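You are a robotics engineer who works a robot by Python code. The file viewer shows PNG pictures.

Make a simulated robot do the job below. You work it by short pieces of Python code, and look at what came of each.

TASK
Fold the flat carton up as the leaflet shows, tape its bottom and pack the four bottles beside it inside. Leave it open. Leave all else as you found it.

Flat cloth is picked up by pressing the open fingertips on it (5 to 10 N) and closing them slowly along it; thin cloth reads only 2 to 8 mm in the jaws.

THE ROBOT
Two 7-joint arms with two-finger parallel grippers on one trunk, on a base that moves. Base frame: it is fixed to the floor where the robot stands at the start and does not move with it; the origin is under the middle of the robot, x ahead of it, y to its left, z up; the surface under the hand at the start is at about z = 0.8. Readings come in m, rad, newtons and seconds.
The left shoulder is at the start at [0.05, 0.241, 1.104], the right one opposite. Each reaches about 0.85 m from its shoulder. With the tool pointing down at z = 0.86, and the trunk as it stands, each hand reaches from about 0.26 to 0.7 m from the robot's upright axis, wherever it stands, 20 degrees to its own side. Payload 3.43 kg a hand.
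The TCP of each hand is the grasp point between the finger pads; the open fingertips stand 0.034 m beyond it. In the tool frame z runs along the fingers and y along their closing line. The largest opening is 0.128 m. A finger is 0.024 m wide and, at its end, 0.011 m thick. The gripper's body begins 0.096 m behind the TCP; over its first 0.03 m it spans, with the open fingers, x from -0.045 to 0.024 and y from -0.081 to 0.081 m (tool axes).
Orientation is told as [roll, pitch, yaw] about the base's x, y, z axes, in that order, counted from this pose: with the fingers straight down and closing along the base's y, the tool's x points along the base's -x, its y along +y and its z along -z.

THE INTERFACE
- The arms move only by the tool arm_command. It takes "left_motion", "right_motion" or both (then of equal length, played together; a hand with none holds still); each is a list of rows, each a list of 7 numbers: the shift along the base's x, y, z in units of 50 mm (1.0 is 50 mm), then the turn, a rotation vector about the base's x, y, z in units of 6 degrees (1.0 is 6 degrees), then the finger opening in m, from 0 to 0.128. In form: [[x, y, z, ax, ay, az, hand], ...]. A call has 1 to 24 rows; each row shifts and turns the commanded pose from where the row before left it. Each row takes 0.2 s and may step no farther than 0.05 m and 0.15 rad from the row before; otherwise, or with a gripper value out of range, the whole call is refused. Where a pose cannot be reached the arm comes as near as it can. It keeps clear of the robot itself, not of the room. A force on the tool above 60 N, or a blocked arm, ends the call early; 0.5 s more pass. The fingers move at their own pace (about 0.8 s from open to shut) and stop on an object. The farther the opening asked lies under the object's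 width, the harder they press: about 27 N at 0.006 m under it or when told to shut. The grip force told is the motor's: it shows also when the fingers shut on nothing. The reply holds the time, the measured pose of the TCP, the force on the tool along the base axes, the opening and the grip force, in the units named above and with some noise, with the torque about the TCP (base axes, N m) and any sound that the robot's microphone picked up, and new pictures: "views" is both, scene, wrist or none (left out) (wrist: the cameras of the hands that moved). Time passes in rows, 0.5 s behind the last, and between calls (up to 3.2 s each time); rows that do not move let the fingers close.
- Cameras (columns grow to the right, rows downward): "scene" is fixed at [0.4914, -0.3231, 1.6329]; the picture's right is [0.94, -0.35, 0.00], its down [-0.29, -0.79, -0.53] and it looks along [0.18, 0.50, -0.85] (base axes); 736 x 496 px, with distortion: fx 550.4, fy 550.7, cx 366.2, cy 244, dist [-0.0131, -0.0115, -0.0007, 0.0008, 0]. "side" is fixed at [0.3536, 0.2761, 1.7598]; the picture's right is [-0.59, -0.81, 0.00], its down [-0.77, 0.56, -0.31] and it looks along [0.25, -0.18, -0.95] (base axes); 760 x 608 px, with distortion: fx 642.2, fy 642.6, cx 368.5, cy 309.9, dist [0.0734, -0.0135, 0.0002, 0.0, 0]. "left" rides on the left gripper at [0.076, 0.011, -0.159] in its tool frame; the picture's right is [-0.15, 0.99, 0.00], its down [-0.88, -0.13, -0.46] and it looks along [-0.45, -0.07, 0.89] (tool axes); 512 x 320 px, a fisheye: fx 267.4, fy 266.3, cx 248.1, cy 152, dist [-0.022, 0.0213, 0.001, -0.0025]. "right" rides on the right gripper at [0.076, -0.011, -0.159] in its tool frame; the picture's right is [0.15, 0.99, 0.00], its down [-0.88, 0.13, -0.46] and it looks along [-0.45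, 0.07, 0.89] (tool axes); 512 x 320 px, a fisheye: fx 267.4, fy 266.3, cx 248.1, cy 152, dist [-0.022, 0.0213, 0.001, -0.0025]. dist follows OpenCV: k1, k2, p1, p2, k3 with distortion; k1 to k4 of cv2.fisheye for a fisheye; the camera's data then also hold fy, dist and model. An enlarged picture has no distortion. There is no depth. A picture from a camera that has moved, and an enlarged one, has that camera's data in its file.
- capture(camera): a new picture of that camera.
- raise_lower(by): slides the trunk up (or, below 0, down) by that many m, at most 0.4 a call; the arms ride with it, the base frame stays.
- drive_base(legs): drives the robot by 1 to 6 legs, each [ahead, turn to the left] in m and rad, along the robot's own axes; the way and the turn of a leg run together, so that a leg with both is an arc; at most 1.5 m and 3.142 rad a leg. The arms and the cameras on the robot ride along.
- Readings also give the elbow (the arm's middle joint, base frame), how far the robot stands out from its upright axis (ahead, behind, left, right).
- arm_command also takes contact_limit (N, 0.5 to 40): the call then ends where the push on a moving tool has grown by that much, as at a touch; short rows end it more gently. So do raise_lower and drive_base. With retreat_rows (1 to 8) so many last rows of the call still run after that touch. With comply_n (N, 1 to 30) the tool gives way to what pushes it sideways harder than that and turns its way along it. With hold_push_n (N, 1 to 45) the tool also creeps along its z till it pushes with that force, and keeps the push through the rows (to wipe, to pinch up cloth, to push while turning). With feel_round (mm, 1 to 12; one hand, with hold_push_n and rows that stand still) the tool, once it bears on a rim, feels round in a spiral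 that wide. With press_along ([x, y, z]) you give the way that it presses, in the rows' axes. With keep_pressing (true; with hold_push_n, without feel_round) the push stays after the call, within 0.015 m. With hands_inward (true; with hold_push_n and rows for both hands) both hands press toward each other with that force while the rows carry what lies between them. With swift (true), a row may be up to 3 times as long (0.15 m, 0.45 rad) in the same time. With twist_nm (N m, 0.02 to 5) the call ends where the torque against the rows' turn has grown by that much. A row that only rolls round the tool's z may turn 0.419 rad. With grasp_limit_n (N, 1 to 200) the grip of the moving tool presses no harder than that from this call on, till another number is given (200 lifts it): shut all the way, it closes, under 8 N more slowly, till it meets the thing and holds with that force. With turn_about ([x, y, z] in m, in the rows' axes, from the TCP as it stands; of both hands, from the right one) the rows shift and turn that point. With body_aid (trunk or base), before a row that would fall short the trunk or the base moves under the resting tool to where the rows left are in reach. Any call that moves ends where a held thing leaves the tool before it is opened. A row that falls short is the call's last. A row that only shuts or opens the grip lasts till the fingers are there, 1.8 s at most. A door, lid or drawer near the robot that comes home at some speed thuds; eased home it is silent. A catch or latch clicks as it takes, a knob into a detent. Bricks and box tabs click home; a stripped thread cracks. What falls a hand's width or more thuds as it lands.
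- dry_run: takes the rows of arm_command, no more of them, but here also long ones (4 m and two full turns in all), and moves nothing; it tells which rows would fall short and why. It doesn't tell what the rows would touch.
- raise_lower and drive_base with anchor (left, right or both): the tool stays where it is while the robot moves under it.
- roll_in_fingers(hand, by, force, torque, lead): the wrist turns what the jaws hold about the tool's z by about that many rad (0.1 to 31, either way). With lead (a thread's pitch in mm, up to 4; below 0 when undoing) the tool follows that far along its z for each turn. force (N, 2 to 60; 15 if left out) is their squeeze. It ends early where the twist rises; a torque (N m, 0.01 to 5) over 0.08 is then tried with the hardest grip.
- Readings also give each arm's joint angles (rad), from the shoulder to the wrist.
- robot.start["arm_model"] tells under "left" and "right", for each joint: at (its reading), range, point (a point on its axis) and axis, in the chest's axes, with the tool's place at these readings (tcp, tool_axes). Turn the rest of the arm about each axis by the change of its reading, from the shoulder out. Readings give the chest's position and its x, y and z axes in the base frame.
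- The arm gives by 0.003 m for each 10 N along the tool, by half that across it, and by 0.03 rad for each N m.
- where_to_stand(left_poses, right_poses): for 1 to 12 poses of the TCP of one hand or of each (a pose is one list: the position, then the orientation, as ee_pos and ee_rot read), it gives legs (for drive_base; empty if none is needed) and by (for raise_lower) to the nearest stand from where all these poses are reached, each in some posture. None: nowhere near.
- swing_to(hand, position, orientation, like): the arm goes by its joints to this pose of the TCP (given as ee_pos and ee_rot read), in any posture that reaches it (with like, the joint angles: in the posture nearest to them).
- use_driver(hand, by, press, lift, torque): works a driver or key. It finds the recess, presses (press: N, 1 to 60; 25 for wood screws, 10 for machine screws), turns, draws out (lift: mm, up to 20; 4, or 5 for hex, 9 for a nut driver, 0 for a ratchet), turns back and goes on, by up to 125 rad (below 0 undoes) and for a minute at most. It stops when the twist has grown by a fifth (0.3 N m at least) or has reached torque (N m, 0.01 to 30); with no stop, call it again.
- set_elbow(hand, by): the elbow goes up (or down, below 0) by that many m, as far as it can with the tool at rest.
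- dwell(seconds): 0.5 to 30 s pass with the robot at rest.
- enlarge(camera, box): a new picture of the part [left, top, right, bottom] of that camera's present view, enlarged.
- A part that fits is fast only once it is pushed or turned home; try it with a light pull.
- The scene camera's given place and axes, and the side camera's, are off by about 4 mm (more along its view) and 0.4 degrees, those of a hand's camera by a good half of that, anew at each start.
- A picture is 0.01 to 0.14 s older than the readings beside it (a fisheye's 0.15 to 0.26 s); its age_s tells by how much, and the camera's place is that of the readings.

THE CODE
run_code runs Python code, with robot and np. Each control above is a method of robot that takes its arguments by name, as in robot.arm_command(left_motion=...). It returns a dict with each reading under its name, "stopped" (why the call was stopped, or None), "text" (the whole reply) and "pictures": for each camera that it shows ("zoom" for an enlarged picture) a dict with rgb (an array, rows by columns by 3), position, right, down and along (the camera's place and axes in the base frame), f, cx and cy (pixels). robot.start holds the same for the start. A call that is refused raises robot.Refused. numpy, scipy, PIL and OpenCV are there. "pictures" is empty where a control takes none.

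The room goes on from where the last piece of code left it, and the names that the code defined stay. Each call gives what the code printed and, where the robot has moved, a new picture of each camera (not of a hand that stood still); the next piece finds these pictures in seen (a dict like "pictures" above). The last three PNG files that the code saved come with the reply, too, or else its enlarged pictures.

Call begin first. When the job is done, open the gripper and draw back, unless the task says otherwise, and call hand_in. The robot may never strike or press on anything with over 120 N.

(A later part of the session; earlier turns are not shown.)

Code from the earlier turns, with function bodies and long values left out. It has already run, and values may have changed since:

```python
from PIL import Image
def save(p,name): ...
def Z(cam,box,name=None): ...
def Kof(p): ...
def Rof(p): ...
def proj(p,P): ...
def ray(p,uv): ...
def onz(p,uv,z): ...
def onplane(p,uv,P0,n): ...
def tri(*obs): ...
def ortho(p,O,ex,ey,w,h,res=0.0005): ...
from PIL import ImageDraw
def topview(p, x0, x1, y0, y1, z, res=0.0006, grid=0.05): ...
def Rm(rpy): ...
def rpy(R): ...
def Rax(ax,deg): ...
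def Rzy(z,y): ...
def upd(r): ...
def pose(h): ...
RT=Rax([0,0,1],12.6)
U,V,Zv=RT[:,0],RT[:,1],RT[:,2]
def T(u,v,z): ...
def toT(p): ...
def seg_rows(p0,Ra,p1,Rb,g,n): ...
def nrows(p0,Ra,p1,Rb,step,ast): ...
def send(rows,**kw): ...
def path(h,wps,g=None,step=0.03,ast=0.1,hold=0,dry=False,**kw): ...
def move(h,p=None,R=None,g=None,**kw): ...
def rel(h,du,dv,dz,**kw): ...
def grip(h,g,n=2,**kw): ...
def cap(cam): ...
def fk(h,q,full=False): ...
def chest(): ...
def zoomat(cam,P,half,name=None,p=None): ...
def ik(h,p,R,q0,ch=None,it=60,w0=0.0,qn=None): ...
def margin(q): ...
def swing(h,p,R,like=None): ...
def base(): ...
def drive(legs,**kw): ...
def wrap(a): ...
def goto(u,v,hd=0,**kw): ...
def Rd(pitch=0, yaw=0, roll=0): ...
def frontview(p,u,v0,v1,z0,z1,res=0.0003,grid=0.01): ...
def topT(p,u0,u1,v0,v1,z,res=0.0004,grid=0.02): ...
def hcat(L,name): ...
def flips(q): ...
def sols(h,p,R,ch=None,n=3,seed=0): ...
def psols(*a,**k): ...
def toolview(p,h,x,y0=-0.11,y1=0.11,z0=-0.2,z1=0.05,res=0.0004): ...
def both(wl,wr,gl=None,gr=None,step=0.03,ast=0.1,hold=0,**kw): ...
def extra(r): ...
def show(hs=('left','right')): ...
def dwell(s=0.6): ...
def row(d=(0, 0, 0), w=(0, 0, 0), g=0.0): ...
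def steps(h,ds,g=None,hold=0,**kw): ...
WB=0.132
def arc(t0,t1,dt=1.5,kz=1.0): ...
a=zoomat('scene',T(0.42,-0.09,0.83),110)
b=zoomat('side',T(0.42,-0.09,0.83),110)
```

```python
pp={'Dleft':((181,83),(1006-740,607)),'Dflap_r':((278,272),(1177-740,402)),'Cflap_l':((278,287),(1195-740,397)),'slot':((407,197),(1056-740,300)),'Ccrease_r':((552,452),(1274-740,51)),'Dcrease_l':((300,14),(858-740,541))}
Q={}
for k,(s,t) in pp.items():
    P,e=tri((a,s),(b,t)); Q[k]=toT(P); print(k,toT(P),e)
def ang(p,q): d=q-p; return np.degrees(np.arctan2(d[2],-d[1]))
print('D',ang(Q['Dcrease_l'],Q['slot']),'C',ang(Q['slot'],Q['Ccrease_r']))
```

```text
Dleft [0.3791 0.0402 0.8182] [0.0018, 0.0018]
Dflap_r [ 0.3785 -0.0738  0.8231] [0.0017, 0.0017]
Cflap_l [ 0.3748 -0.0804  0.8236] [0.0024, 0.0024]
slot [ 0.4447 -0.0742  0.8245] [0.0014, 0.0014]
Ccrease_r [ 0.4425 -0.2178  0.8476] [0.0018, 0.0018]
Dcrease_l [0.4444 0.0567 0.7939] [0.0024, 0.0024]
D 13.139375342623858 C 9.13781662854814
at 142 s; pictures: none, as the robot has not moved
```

```python
r=dwell(4); show()
for i in range(2):
    r=steps('right',[(0,0.001,0.0002)]*4,hold=5); show()
    if abs(toT(r['right_wrist_force'])[1])<12: break
a=zoomat('scene',T(0.42,-0.09,0.83),110); b=zoomat('side',T(0.42,-0.09,0.83),110)
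hcat([a['rgb'],b['rgb']],'a.png')
```

```text
l [0.5122 0.0686 0.8354] z [ 0.    0.03 -1.  ] y [1. 0. 0.] F [ 1.5 16.9  0.6] M [ 0.46 -0.1  -0.13] w 0.0702 0.2 q [ 1.68  0.55 -2.    1.63  1.63 -1.22 -0.52]
r [ 0.5117 -0.2251  0.877 ] z [ 0.   -0.03 -1.  ] y [-1. -0. -0.] F [ -0.8 -17.8   2.3] M [-0.54 -0.05  0.26] w 0.0705 0.2 q [ 1.47  0.53 -1.58  1.62  1.47 -1.54 -0.48]
l [0.5113 0.072  0.8348] z [ 0.    0.04 -1.  ] y [1. 0. 0.] F [ 0.5 20.2  0.6] M [ 0.52 -0.1  -0.12] w 0.0702 0.0 q [ 1.68  0.55 -2.    1.62  1.62 -1.22 -0.52]
r [ 0.511  -0.224   0.8756] z [ 0.   -0.04 -1.  ] y [-1. -0. -0.] F [ -0.9 -20.9   2.4] M [-0.63 -0.07  0.27] w 0.0705 0.1 q [ 1.47  0.52 -1.58  1.62  1.46 -1.54 -0.47]
l [0.5113 0.0727 0.8345] z [ 0.    0.04 -1.  ] y [1.   0.01 0.  ] F [ 1.6 22.4  2.3] M [ 0.63 -0.11 -0.14] w 0.0702 0.0 q [ 1.68  0.55 -2.    1.62  1.62 -1.23 -0.52]
r [ 0.5124 -0.2211  0.8762] z [ 0.   -0.04 -1.  ] y [-1. -0. -0.] F [ -0.8 -24.9   2.7] M [-0.76 -0.05  0.32] w 0.0705 0.4 q [ 1.47  0.51 -1.58  1.61  1.46 -1.55 -0.47]
at 150 s; pictures: scene, right, left, side, a.png
```

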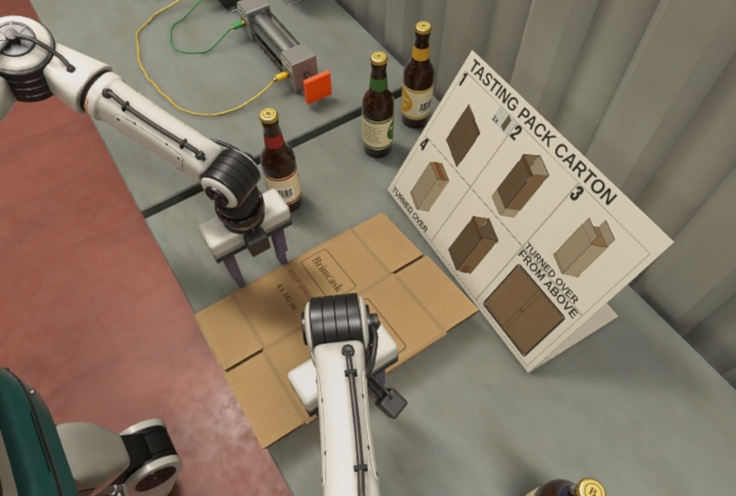

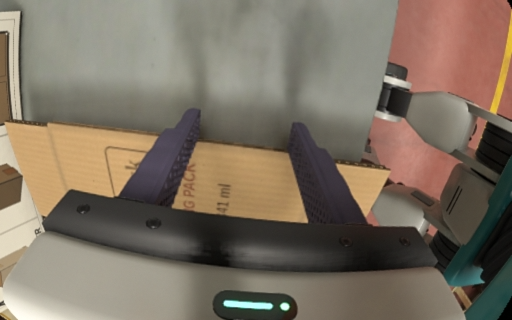

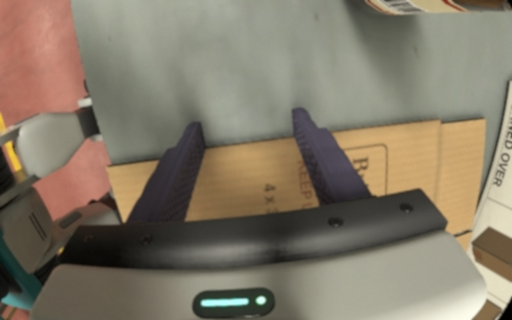

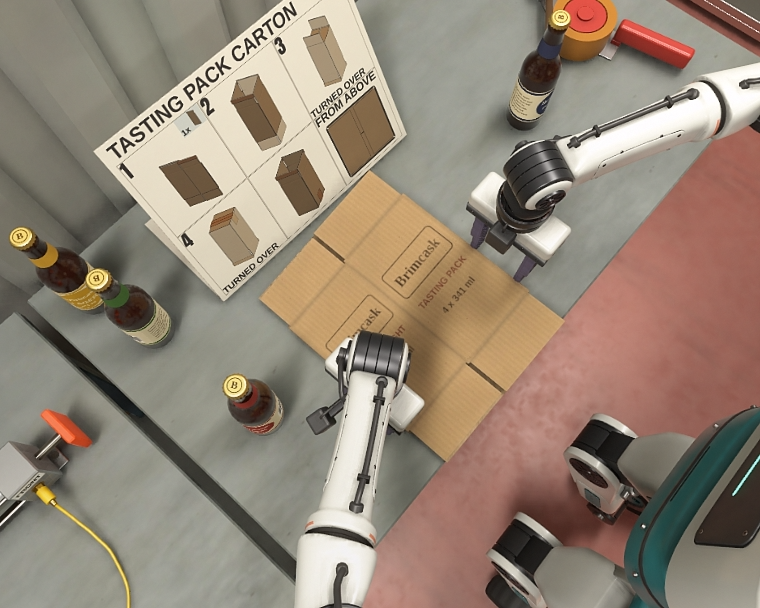

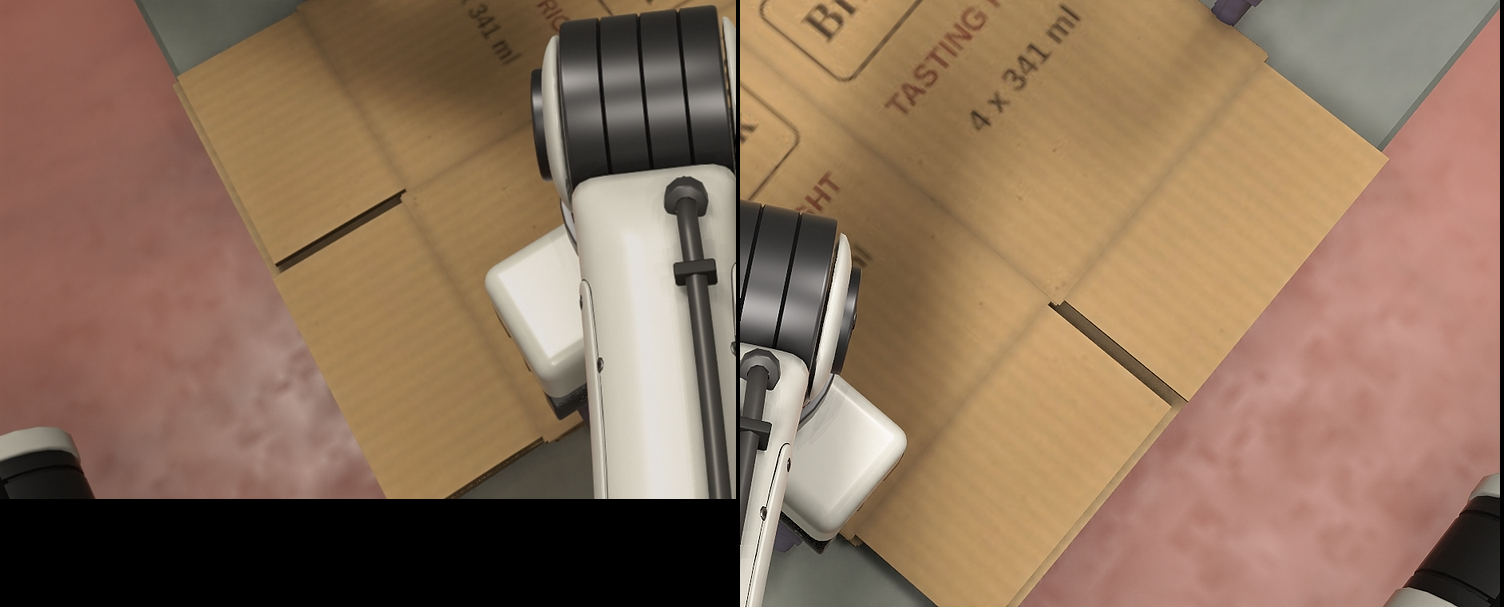

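```python
r=steps('right',[(0,-0.002,-0.0005)]*9,hold=2); show()
r=send({'left':[row((-0.005,0,0.0001),g=0.07)]*15,'right':[row((-0.005,0,0),g=0.07)]*15}); show()
r=steps('right',[(0,-0.0004,-0.0035)]*10+[(0,-0.003,0)]*6,hold=2); show()
r=steps('left',[(0,0.003,0.002)]*4); 
r=both([(T(0.43,0.09,0.95),None)],[(T(0.43,-0.28,0.95),None)]); show()
```

```text
l [0.5109 0.0641 0.8341] z [ 0.    0.02 -1.  ] y [1. 0. 0.] F [-0.5  8.5  0. ] M [ 0.23 -0.11 -0.09] w 0.0702 0.0 q [ 1.67  0.55 -2.    1.63  1.63 -1.21 -0.52]
r [ 0.5104 -0.2302  0.8738] z [ 0.   -0.01 -1.  ] y [-1. -0. -0.] F [-0.9 -8.2  0.2] M [-0.24 -0.05  0.09] w 0.0705 0.0 q [ 1.46  0.56 -1.58  1.64  1.46 -1.52 -0.49]
l [0.4353 0.0636 0.8357] z [ 0.    0.02 -1.  ] y [1. 0. 0.] F [ 0.  10.1 -2.2] M [ 0.29  0.04 -0.02] w 0.0701 0.0 q [ 1.69  0.65 -2.02  1.94  1.52 -1.2  -0.29]
r [ 0.435  -0.2305  0.8731] z [-0.   -0.01 -1.  ] y [-1. -0.  0.] F [  0.4 -10.2   1.4] M [-0.26  0.03  0.13] w 0.0705 0.3 q [ 1.44  0.66 -1.59  1.95  1.43 -1.53 -0.28]
l [0.4351 0.0601 0.837 ] z [ 0.  0. -1.] y [1. 0. 0.] F [-0.1 -0.5 -0.1] M [ 0.01 -0.01  0.01] w 0.0702 0.0 q [ 1.69  0.65 -2.01  1.94  1.52 -1.19 -0.29]
r [ 0.4365 -0.25    0.8387] z [ 0.  0. -1.] y [-1. -0. -0.] F [-0.9  0.6  0.3] M [ 0.02 -0.03 -0.01] w 0.0703 0.1 q [ 1.37  0.72 -1.62  1.95  1.36 -1.46 -0.33]
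l [0.4293 0.0908 0.9483] z [ 0.  0. -1.] y [1. 0. 0.] F [-0.1 -0.6  0.4] M [0.01 0.01 0.02] w 0.0702 0.1 q [ 1.94  0.79 -1.92  2.04  1.76 -1.39 -0.39]
r [ 0.4291 -0.2802  0.949 ] z [ 0.  0. -1.] y [-1. -0. -0.] F [0.1 0.9 0.4] M [-0.01 -0.01 -0.04] w 0.0703 0.0 q [ 1.59  0.84 -1.5   2.04  1.62 -1.64 -0.37]
at 162 s; pictures: scene, right, left, side
```

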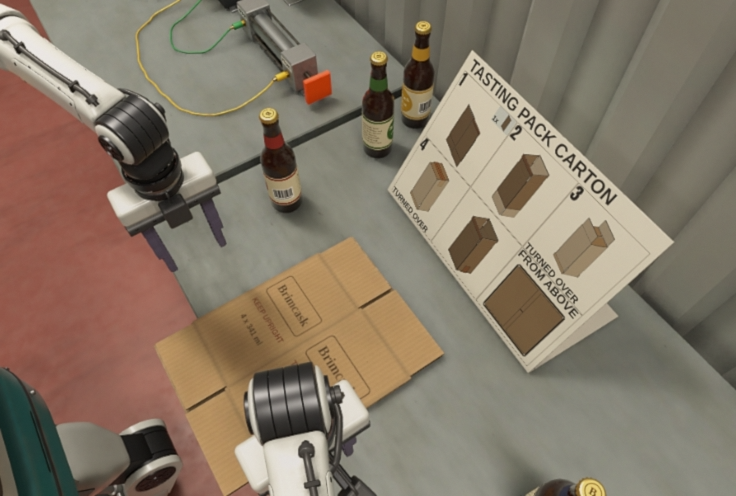

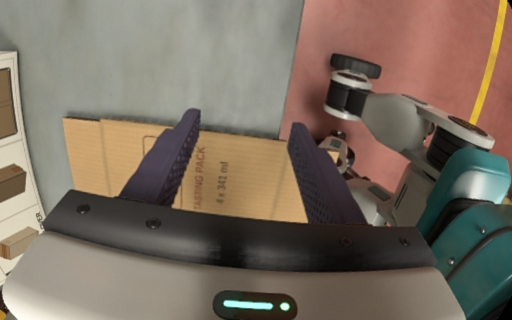

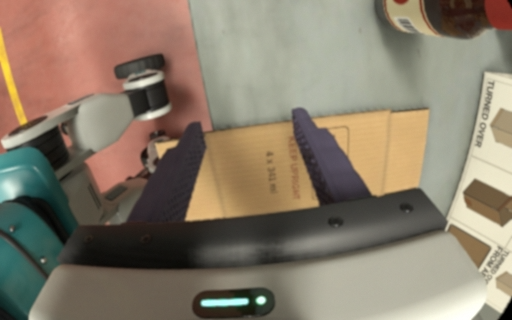

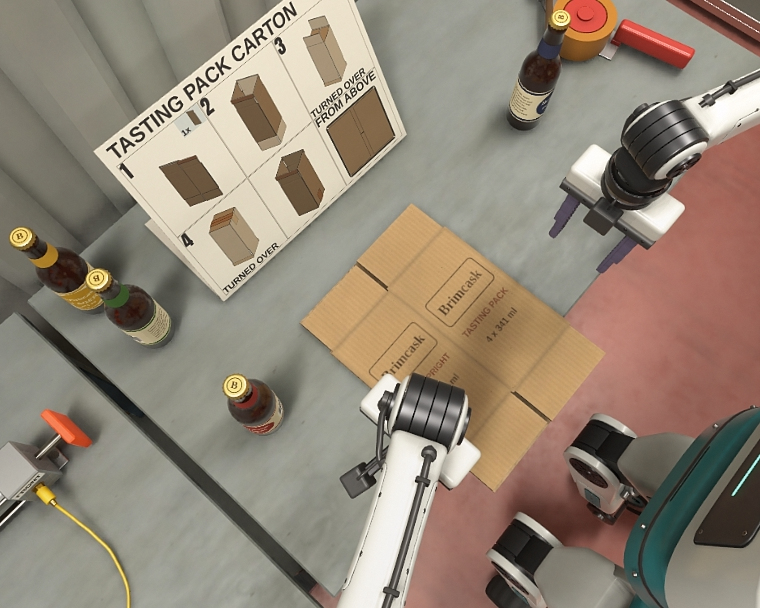

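```python
r=both([(T(0.43,0.11,1.0),None)],[(T(0.43,-0.30,1.0),None)])
drive([[-0.33,0]]); show()
def Rh(h,down=0,yaw=0,roll=0):
    # fingers forward, tilted down; closing line vertical; camera outward
    z=np.array([np.cos(np.radians(down)),0,-np.sin(np.radians(down))]); y=np.array([0,0,1. if h=='left' else -1.])
    return RT@Rax([0,0,1],yaw)@Rax([1,0,0],roll)@Rzy(z,y)
print(chest()[0])
for h,p,R in [('right',T(0.25,-0.18,0.83),Rh('right',0)),('right',T(0.31,-0.18,0.83),Rh('right',15)),('right',T(0.31,-0.02,0.95),Rh('right',15)),('left',T(0.40,-0.03,0.84),Rh('left',40)),('left',T(0.30,0.0,0.80),Rh('left',-10))]:
    print(h,toT(p)); psols(h,p,R,n=0)
```

```text
base T [-0.3035 -0.0966] head 0.1 None
l [0.0993 0.1105 1.0013] z [ 0.  0. -1.] y [1. 0. 0.] F [-0.5  0.  -0.3] M [-0.02 -0.01  0.02] w 0.0702 0.0 q [ 2.02  0.85 -1.85  2.01  1.86 -1.51 -0.47]
r [ 0.0991 -0.2997  1.0002] z [ 0.  0. -1.] y [-1. -0. -0.] F [-0.4 -0.8 -0.6] M [ 0.01  0.03 -0.03] w 0.0703 0.0 q [ 1.67  0.88 -1.43  2.02  1.72 -1.74 -0.42]
[-0.2727 -0.1583  1.1592]
right [ 0.25 -0.18  0.83]
    [ 0.48  0.42 -1.31  1.62 -1.07 -1.18  0.21] 0.82 [-0.11 -0.44  0.9 ]
    [ 0.1   0.2  -0.77  1.62 -1.38 -0.76  0.03] 0.6 [-0.21 -0.38  0.86]
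    [ 0.69  0.44 -1.58  1.62  2.22  1.34 -2.82] 0.18 [-0.07 -0.45  0.94]
right [ 0.31 -0.18  0.83]
    [ 0.74  0.42 -1.37  1.6  -0.53 -1.13  0.04] 0.82 [-0.05 -0.44  0.95]
    [ 0.34  0.22 -0.8   1.6  -0.72 -0.87 -0.39] 0.62 [-0.13 -0.39  0.88]
    [ 0.12 -0.11 -0.39  1.6   2.36  0.59  2.31] 0.29 [-0.19 -0.29  0.86]
    [ 1.01  0.43 -1.73  1.6   2.76  1.25 -2.86] 0.1 [-0.   -0.45  1.  ]
right [ 0.31 -0.02  0.95]
    [ 1.05 -0.   -1.45  1.46 -0.26 -1.44 -0.09] 0.4 [ 0.02 -0.31  1.01]
    [ 0.45 -0.32 -0.74  1.46  2.28  1.06  2.45] 0.08 [-0.11 -0.23  0.9 ]
left [ 0.4  -0.03  0.84]
    [ 1.11  0.22 -1.37  1.18  0.33 -1.03 -0.38] 0.62 [0.03 0.2  1.03]
    [ 1.12  0.23 -1.39  1.18 -2.8   1.02  2.77] 0.06 [0.03 0.2  1.03]
left [0.3 0.  0.8]
    [ 0.56  0.28 -1.36  1.16 -1.34 -1.15  0.6 ] 0.68 [-0.09  0.21  0.9 ]
    [ 0.36  0.2  -0.99  1.16  1.49  0.93 -2.56] 0.44 [-0.13  0.19  0.88]
    [ 0.09 -0.19 -0.22  1.16  0.41  0.53 -2.14] 0.21 [-0.2   0.08  0.86]
at 165 s; pictures: scene, right, left, side
```

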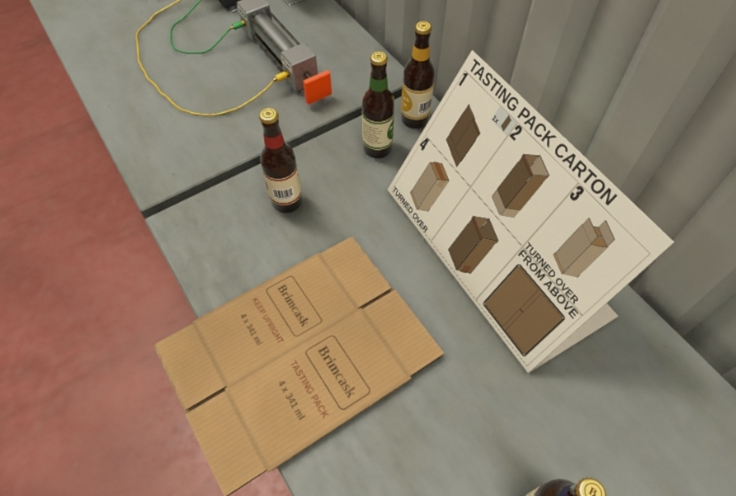

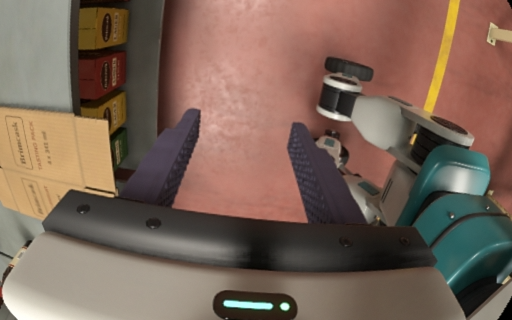

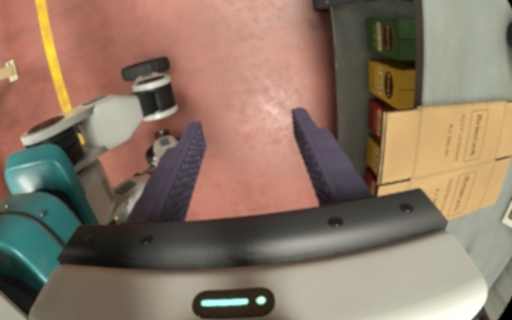

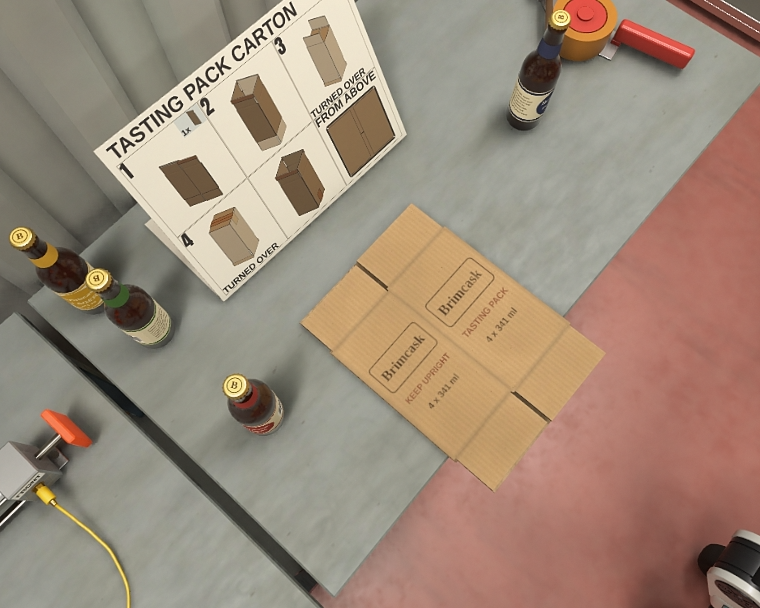

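```python
r=both([(T(0.17,0.06,0.92),Rh('left',45)),(T(0.22,0.03,0.84),Rh('left',0))],[(T(0.17,-0.24,0.92),Rh('right',45)),(T(0.23,-0.175,0.835),Rh('right',0))],gl=0.05,gr=0.05); show()
a=zoomat('right',T(0.30,-0.17,0.81),90); b=zoomat('left',T(0.30,0.0,0.81),90)
hcat([a['rgb'],b['rgb']],'a.png')
Image.fromarray(np.vstack([np.array(frontview(a,0.302,-0.26,0.08,0.78,0.85,0.00025)),np.array(frontview(b,0.302,-0.26,0.08,0.78,0.85,0.00025))])).save('b.png')
c=zoomat('side',T(0.34,-0.09,0.81),130); d=zoomat('scene',T(0.34,-0.09,0.81),130)
hcat([topT(c,0.24,0.42,-0.26,0.08,0.81,0.0005),topT(d,0.24,0.42,-0.26,0.08,0.81,0.0005)],'c.png')
```

```text
l [0.2189 0.0302 0.8394] z [1. 0. 0.] y [-0. -0.  1.] F [-1.   0.2  0. ] M [-0.01  0.    0.01] w 0.0501 0.1 q [ 1.08  0.47 -2.14  1.78 -0.66 -1.66  0.59]
r [ 0.2292 -0.175   0.8369] z [ 1. -0.  0.] y [ 0. -0. -1.] F [-0.6 -1.2 -0.4] M [-0.04 -0.    0.  ] w 0.0502 0.0 q [ 1.03  0.36 -2.06  1.69 -0.63 -1.65  0.53]
at 169 s; pictures: scene, right, left, side, a.png, b.png, c.png
```

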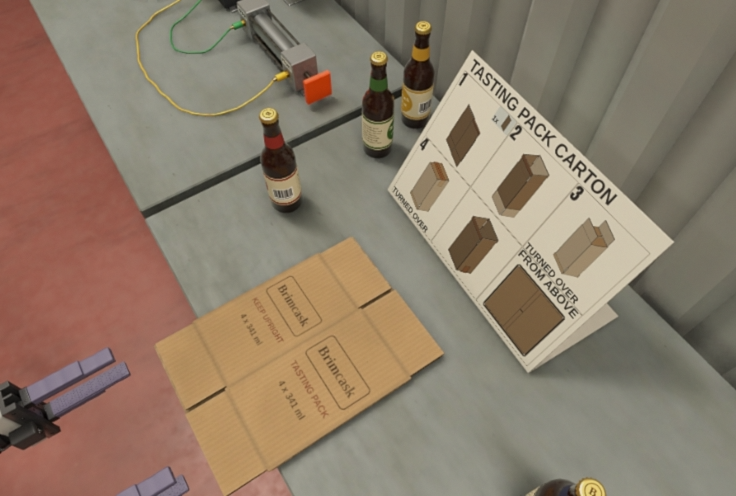

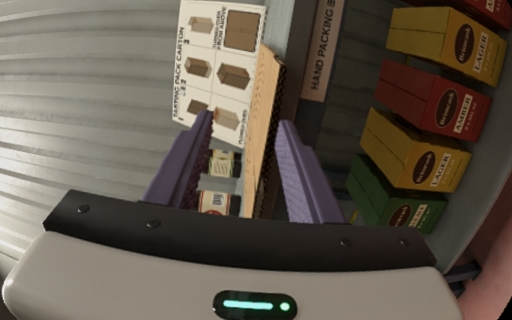

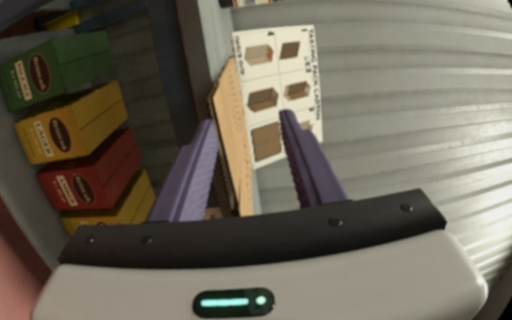

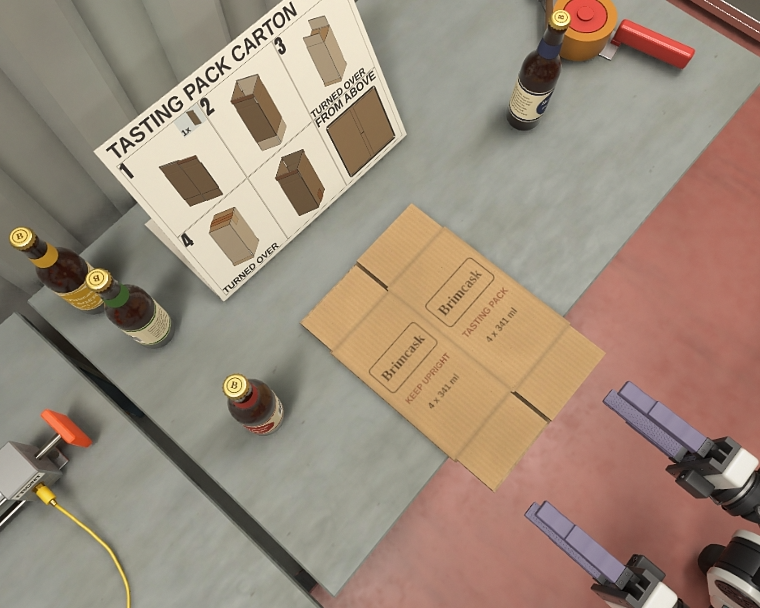

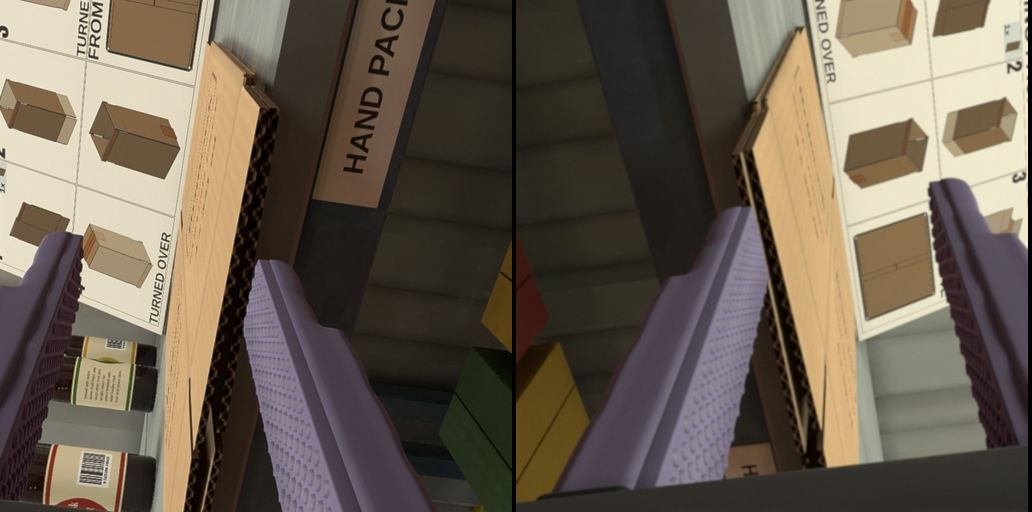

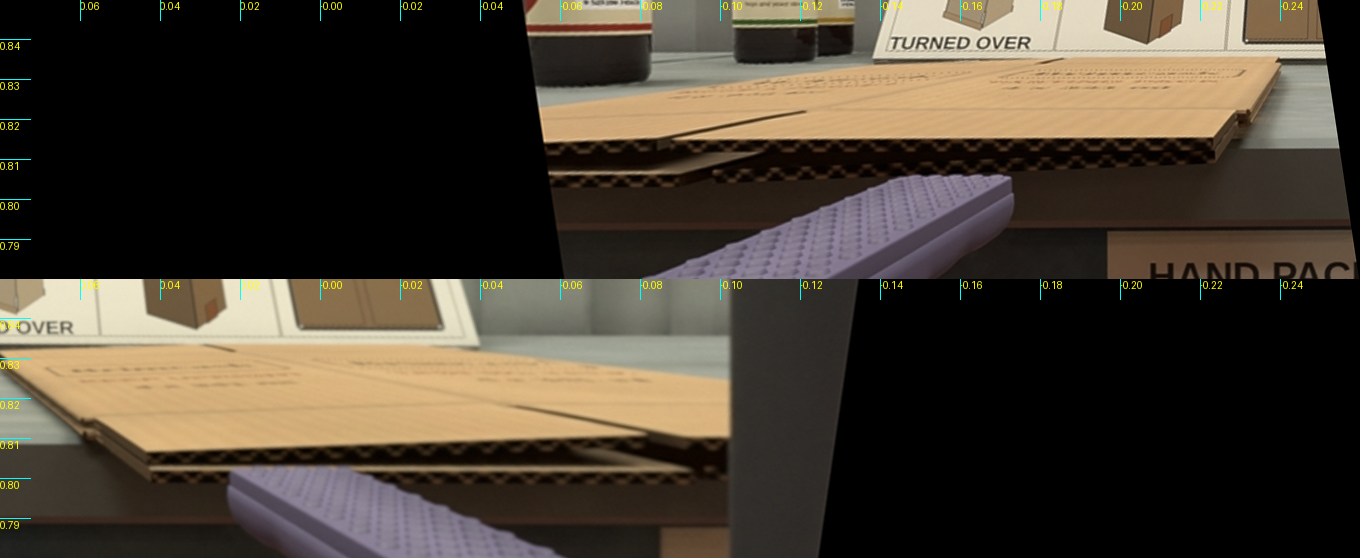

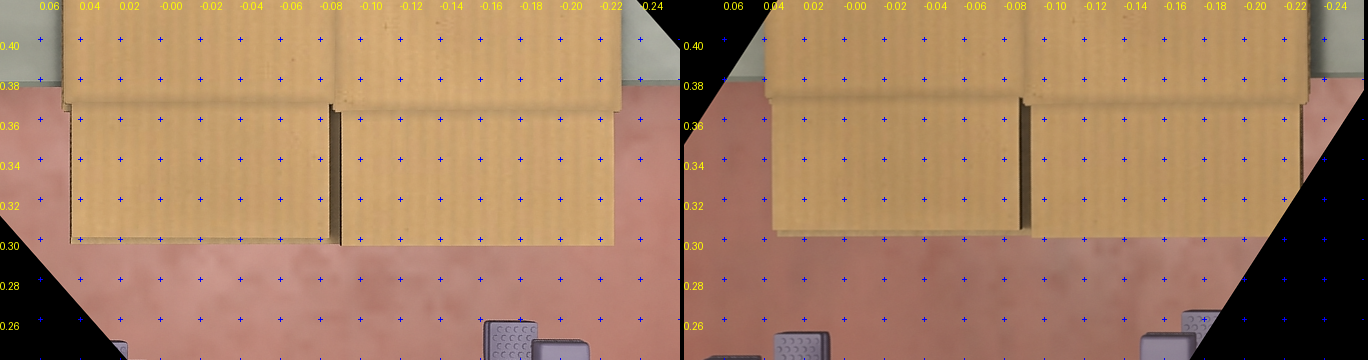

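```python
def at(R,P,off): return np.array(P)-R@np.array(off,float)
Rl=Rh('left',45)
r=path('left',[(T(0.24,0.0,0.90),Rh('left',20)),(at(Rl,T(0.415,-0.025,0.835),[0,-0.011,0.034]),Rl)],g=0.0)
r=steps('left',[(0,0,-0.002)]*16,contact_limit=4); r=dwell(); show('left')
r=steps('left',[(0,0,-0.001)]*3,hold=3); show('left')
Rr=Rh('right',20); w=0.026
def E(u,z,v=-0.19): return at(Rr,T(u,v,z),[0,w/2,0.034])
r=path('right',[(E(0.27,0.803),Rr),(E(0.295,0.803),Rr)],g=w,step=0.01,hold=2); show('right')
c=zoomat('side',T(0.30,-0.19,0.81),65); a=zoomat('right',T(0.30,-0.19,0.81),45)
hcat([topT(c,0.26,0.34,-0.24,-0.14,0.81,0.0002,0.01),a['rgb']],'a.png')
```

```text
STOPPED stopped in row 15 (left hand): the force on the tool changed by as much as was asked; the commanded pose now lies on the row's line, as far along as the tool got
l [ 0.3986 -0.0237  0.8409] z [ 0.71 -0.01 -0.71] y [ 0.71 -0.    0.71] F [0.  0.2 1. ] M [-0.02 -0.02  0.  ] w 0.0 19.2 q [ 1.36  0.22 -1.75  1.13  0.69 -0.92 -0.26]
l [ 0.3985 -0.0247  0.8407] z [ 0.71 -0.01 -0.7 ] y [ 0.7  -0.    0.71] F [-0.3  1.2  4.7] M [ 0.   -0.07 -0.01] w 0.0 18.9 q [ 1.36  0.22 -1.75  1.13  0.68 -0.92 -0.26]
r [ 0.2679 -0.1907  0.8265] z [ 0.94 -0.   -0.34] y [-0.34  0.   -0.94] F [-0.3  0.1 -0.3] M [-0.01 -0.03 -0.01] w 0.0262 0.0 q [ 1.16  0.46 -1.93  1.77 -0.22 -1.36  0.38]
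at 180 s; pictures: scene, right, left, side, a.png
```

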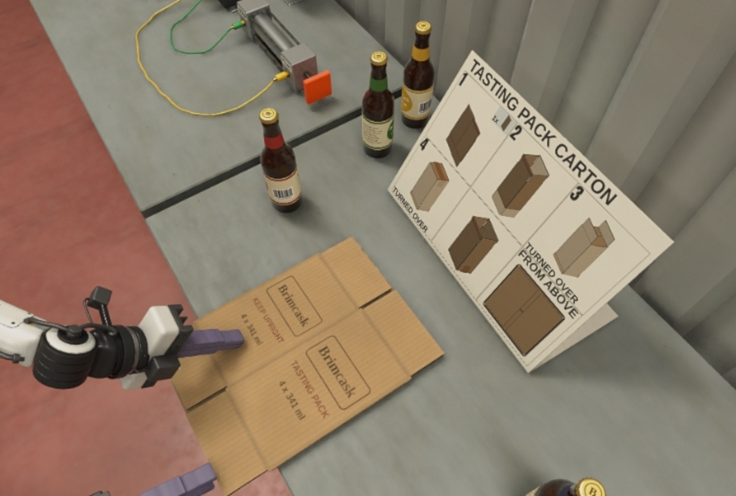

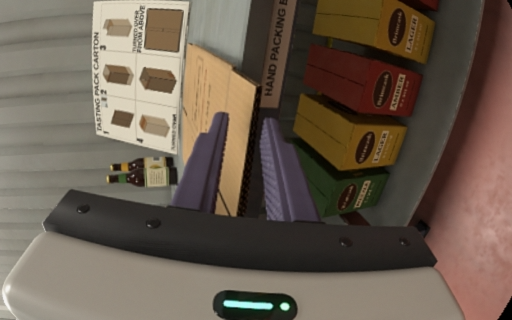

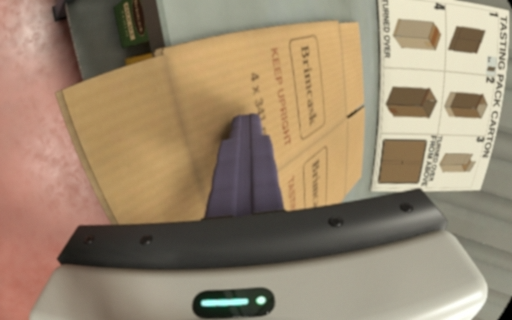

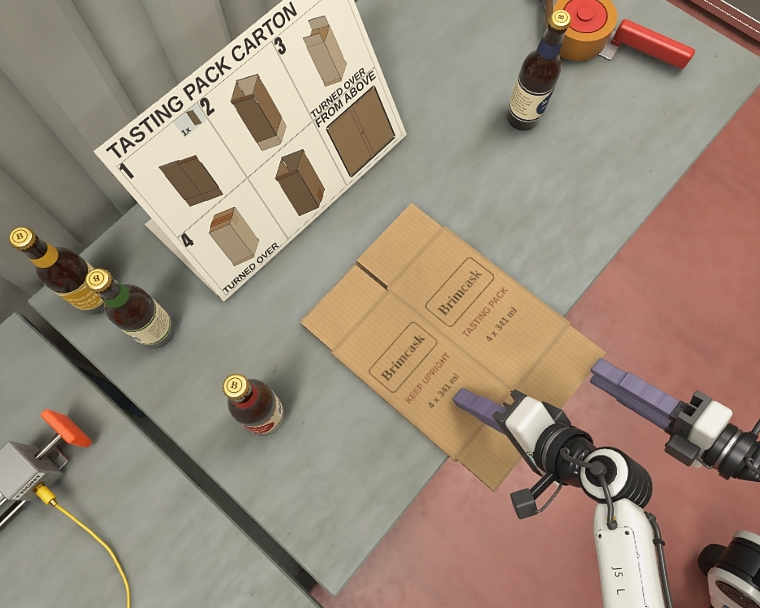

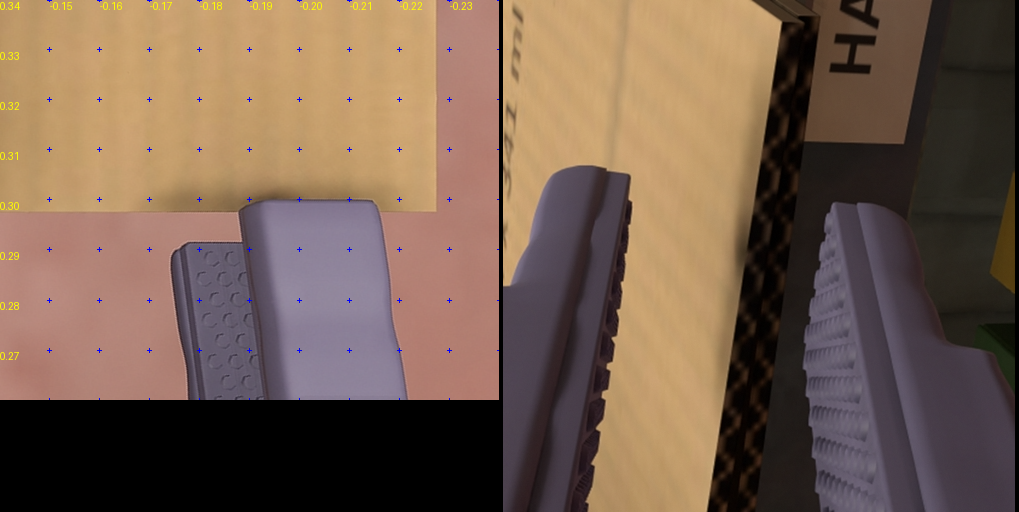

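```python
r=steps('right',[(0.002,0,0.0005)]*3,hold=3); show('right')
def sideview(p,v,u0,u1,z0,z1,res=0.0002,grid=0.01):
    im=ortho(p,T(u0,v,z1),U,-Zv,u1-u0,z1-z0,res); I=Image.fromarray(im); d=ImageDraw.Draw(I)
    for z in np.arange(np.ceil(z0/grid)*grid,z1,grid):
        d.text((0,(z1-z)/res),'%.2f'%z,fill=(255,255,0))
        for u in np.arange(np.ceil(u0/grid)*grid,u1,grid): a,b=(u-u0)/res,(z1-z)/res; d.line([a-2,b,a+2,b],fill=(0,255,255)); d.line([a,b-2,a,b+2],fill=(0,255,255))
    for u in np.arange(np.ceil(u0/grid)*grid,u1,grid): d.text(((u-u0)/res,0),'%.2f'%u,fill=(255,255,0))
    return I
c=zoomat('side',T(0.30,-0.19,0.81),65); a=zoomat('right',T(0.30,-0.19,0.81),45)
hcat([topT(c,0.26,0.34,-0.24,-0.14,0.81,0.0002,0.01),frontview(a,0.302,-0.24,-0.14,0.78,0.85,0.0002)],'a.png')
```

```text
r [ 0.2737 -0.1908  0.8274] z [ 0.94 -0.   -0.34] y [-0.34  0.01 -0.94] F [-0.2  0.5  0.1] M [-0.02  0.01 -0.03] w 0.0262 0.2 q [ 1.16  0.46 -1.92  1.75 -0.22 -1.35  0.38]
at 182 s; pictures: scene, right, side, a.png
```

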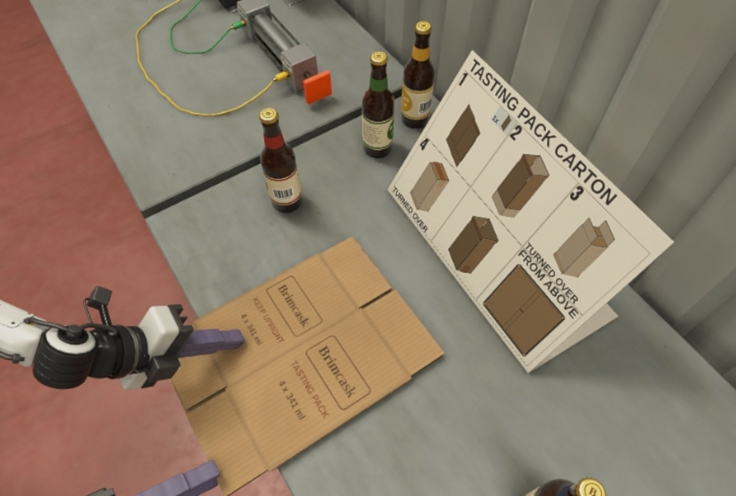

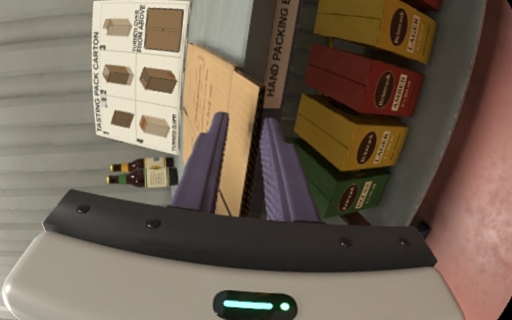

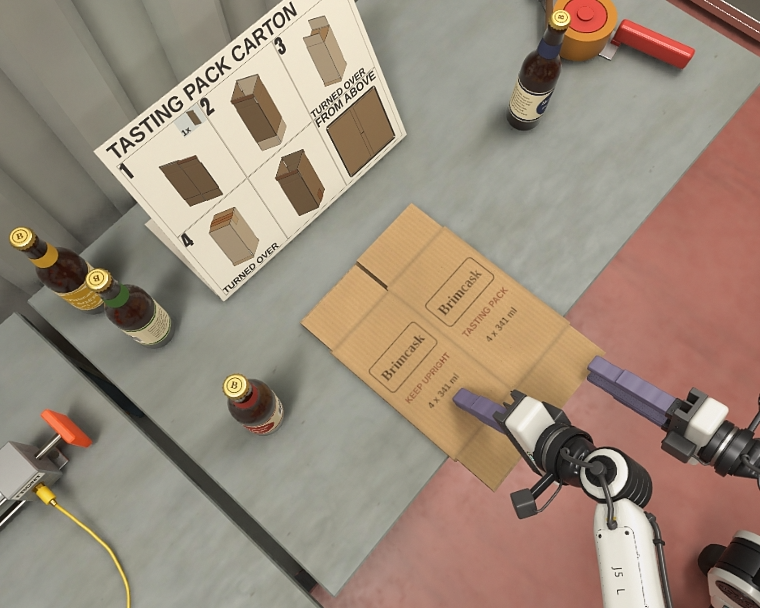

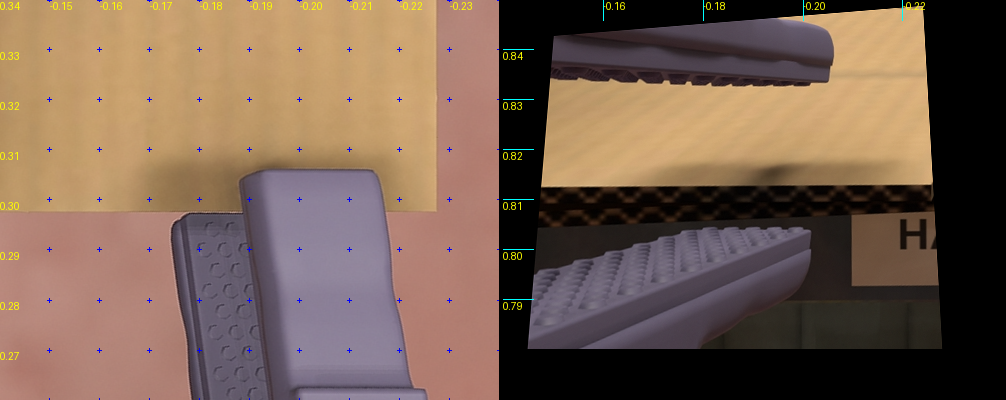

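```python
r=steps('right',[(0.0015,0,0)]*3,hold=2); show('right')
r=steps('right',[(0,0,0.002)]*3+[(0.0002,0,0.002)]*4,hold=3); show()
c=zoomat('side',T(0.30,-0.19,0.81),65); a=zoomat('right',T(0.30,-0.19,0.815),45)
hcat([topT(c,0.26,0.34,-0.24,-0.14,0.81,0.0002,0.01),frontview(a,0.304,-0.24,-0.14,0.78,0.85,0.0002)],'a.png')
```

```text
r [ 0.277  -0.1905  0.8286] z [ 0.94 -0.   -0.34] y [-0.34  0.   -0.94] F [-0.3  0.2 -0.2] M [0.03 0.03 0.01] w 0.0262 0.0 q [ 1.16  0.46 -1.92  1.74 -0.21 -1.34  0.37]
l [ 0.399  -0.0249  0.8407] z [ 0.71 -0.01 -0.7 ] y [ 0.7  -0.    0.71] F [0.2 0.8 5.8] M [-0.06 -0.08 -0.01] w 0.0 19.0 q [ 1.36  0.22 -1.75  1.12  0.68 -0.92 -0.25]
r [ 0.2801 -0.1912  0.8409] z [ 0.94 -0.   -0.34] y [-0.34  0.   -0.94] F [-0.1  0.6 -1.3] M [-0.03  0.06  0.  ] w 0.0264 0.8 q [ 1.2   0.47 -1.92  1.77 -0.18 -1.34  0.36]
at 185 s; pictures: scene, right, side, a.png
```

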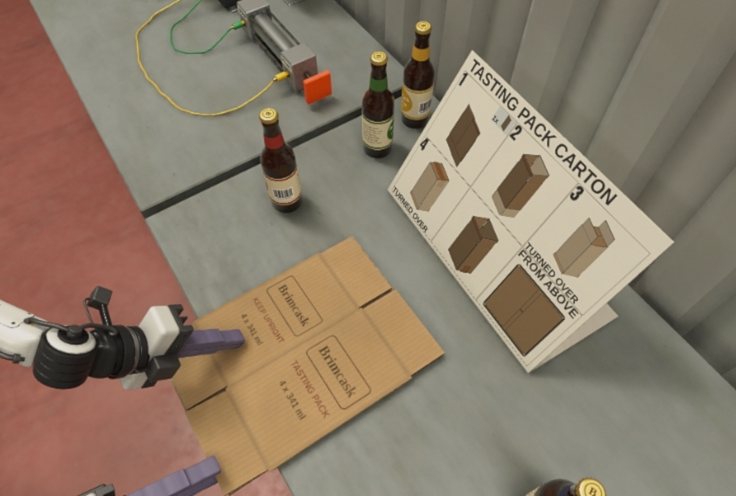

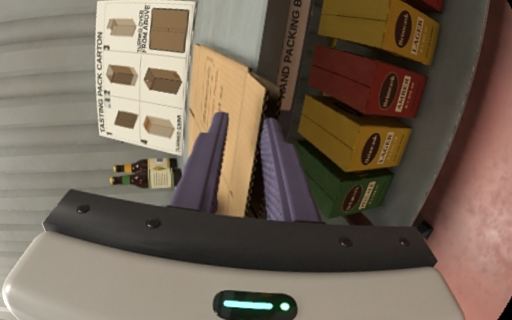

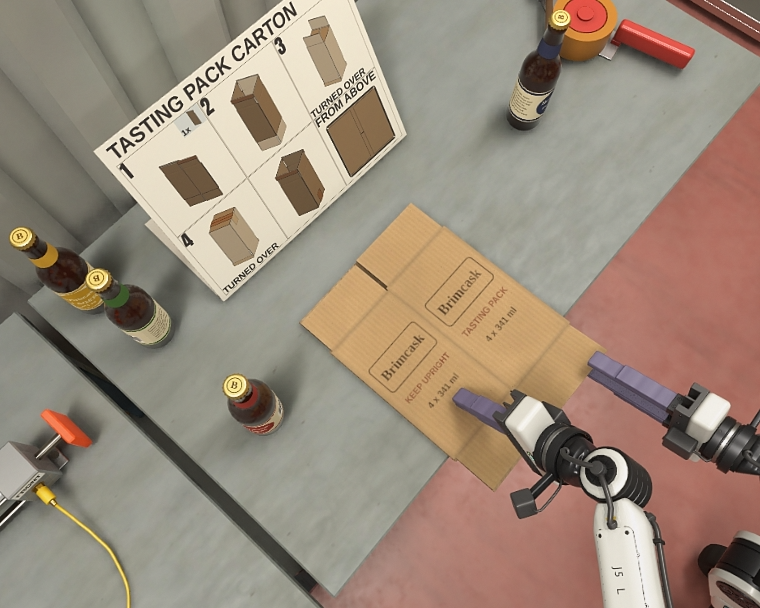

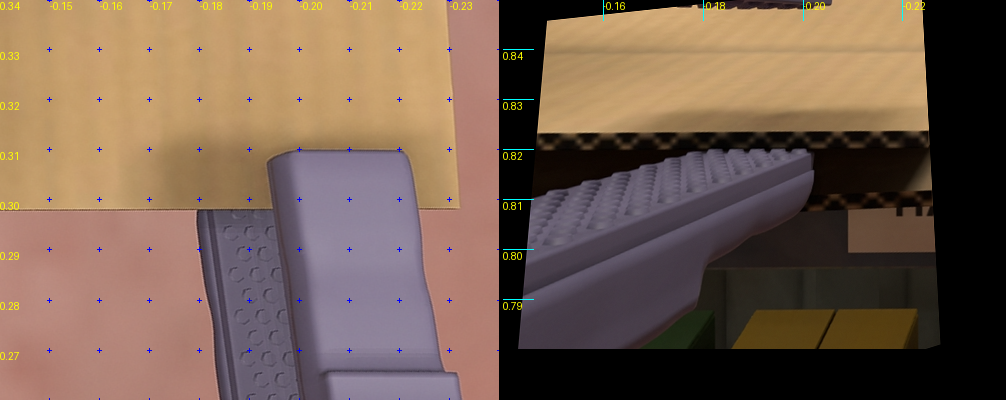

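```python
r=steps('right',[(0.0007,0,0.002)]*3+[(0.003,0,0.0003)]*8,hold=3); show()
a=zoomat('right',T(0.32,-0.19,0.825),55)
# close while shifting the TCP toward the lower finger
yv=toT(Rr[:,1]); rows=[]
for g in (0.022,0.018,0.014,0.010,0.006): rows.append(row(yv*0.002,g=g))
rows+=[row(yv*0.001,g=0.0)]+[row(g=0.0)]*4
r=send({'right':rows}); show()
b=zoomat('right',T(0.32,-0.19,0.825),55); hcat([a['rgb'],b['rgb']],'a.png')
```

```text
l [ 0.3999 -0.025   0.8406] z [ 0.71 -0.01 -0.7 ] y [0.7  0.   0.71] F [2.7 0.2 5.5] M [-0.02 -0.16  0.08] w 0.0 18.8 q [ 1.36  0.22 -1.75  1.12  0.67 -0.91 -0.25]
r [ 0.304  -0.1891  0.8486] z [ 0.94  0.   -0.34] y [-0.34  0.   -0.94] F [-1.6 -0.5 -1.6] M [-0.03  0.07  0.01] w 0.0272 1.3 q [ 1.22  0.45 -1.89  1.7  -0.15 -1.27  0.34]
l [ 0.3995 -0.025   0.8401] z [ 0.71 -0.   -0.7 ] y [ 0.7  -0.    0.71] F [1.1 1.1 5.7] M [-0.01 -0.09  0.03] w 0.0 18.3 q [ 1.36  0.22 -1.75  1.12  0.67 -0.91 -0.25]
r [ 0.3013 -0.1907  0.8408] z [ 0.94 -0.   -0.34] y [-0.34 -0.01 -0.94] F [-0.1  0.3  0. ] M [-0.45 -0.05  0.08] w 0.0027 27.0 q [ 1.2   0.45 -1.9   1.69 -0.17 -1.28  0.34]
at 190 s; pictures: scene, right, side, a.png
```

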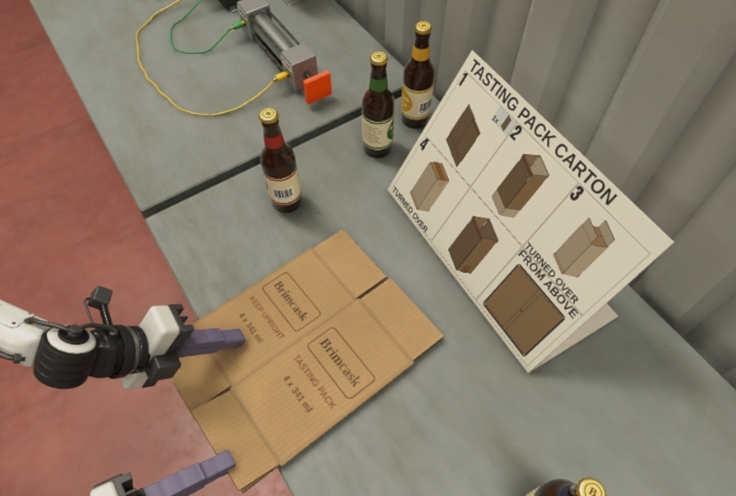

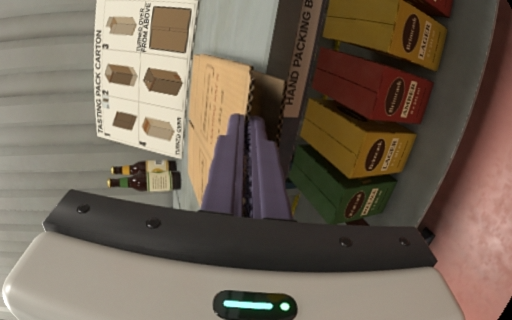

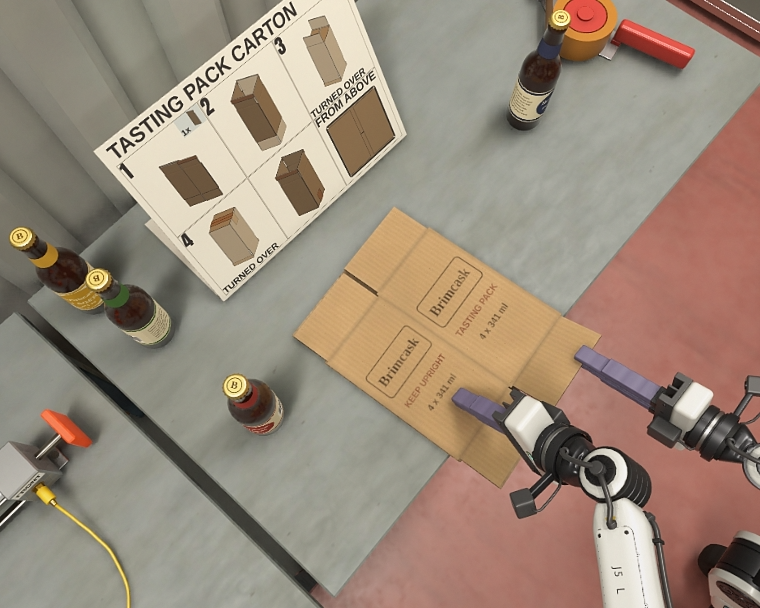

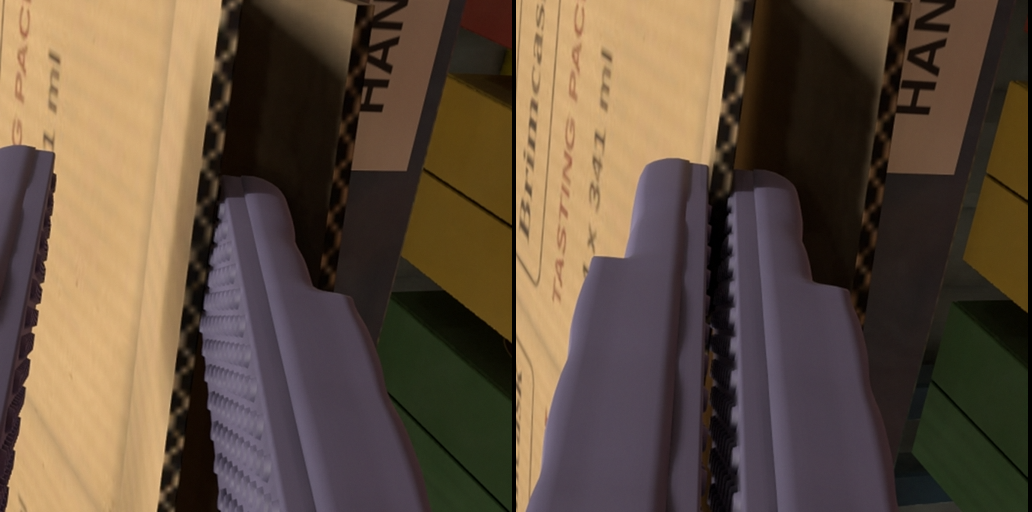

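```python
c=zoomat('side',T(0.45,-0.09,0.81),190)
topT(c,0.26,0.72,-0.28,0.12,0.812,0.0005).save('a.png')
```

```text
at 190 s; pictures: a.png
```

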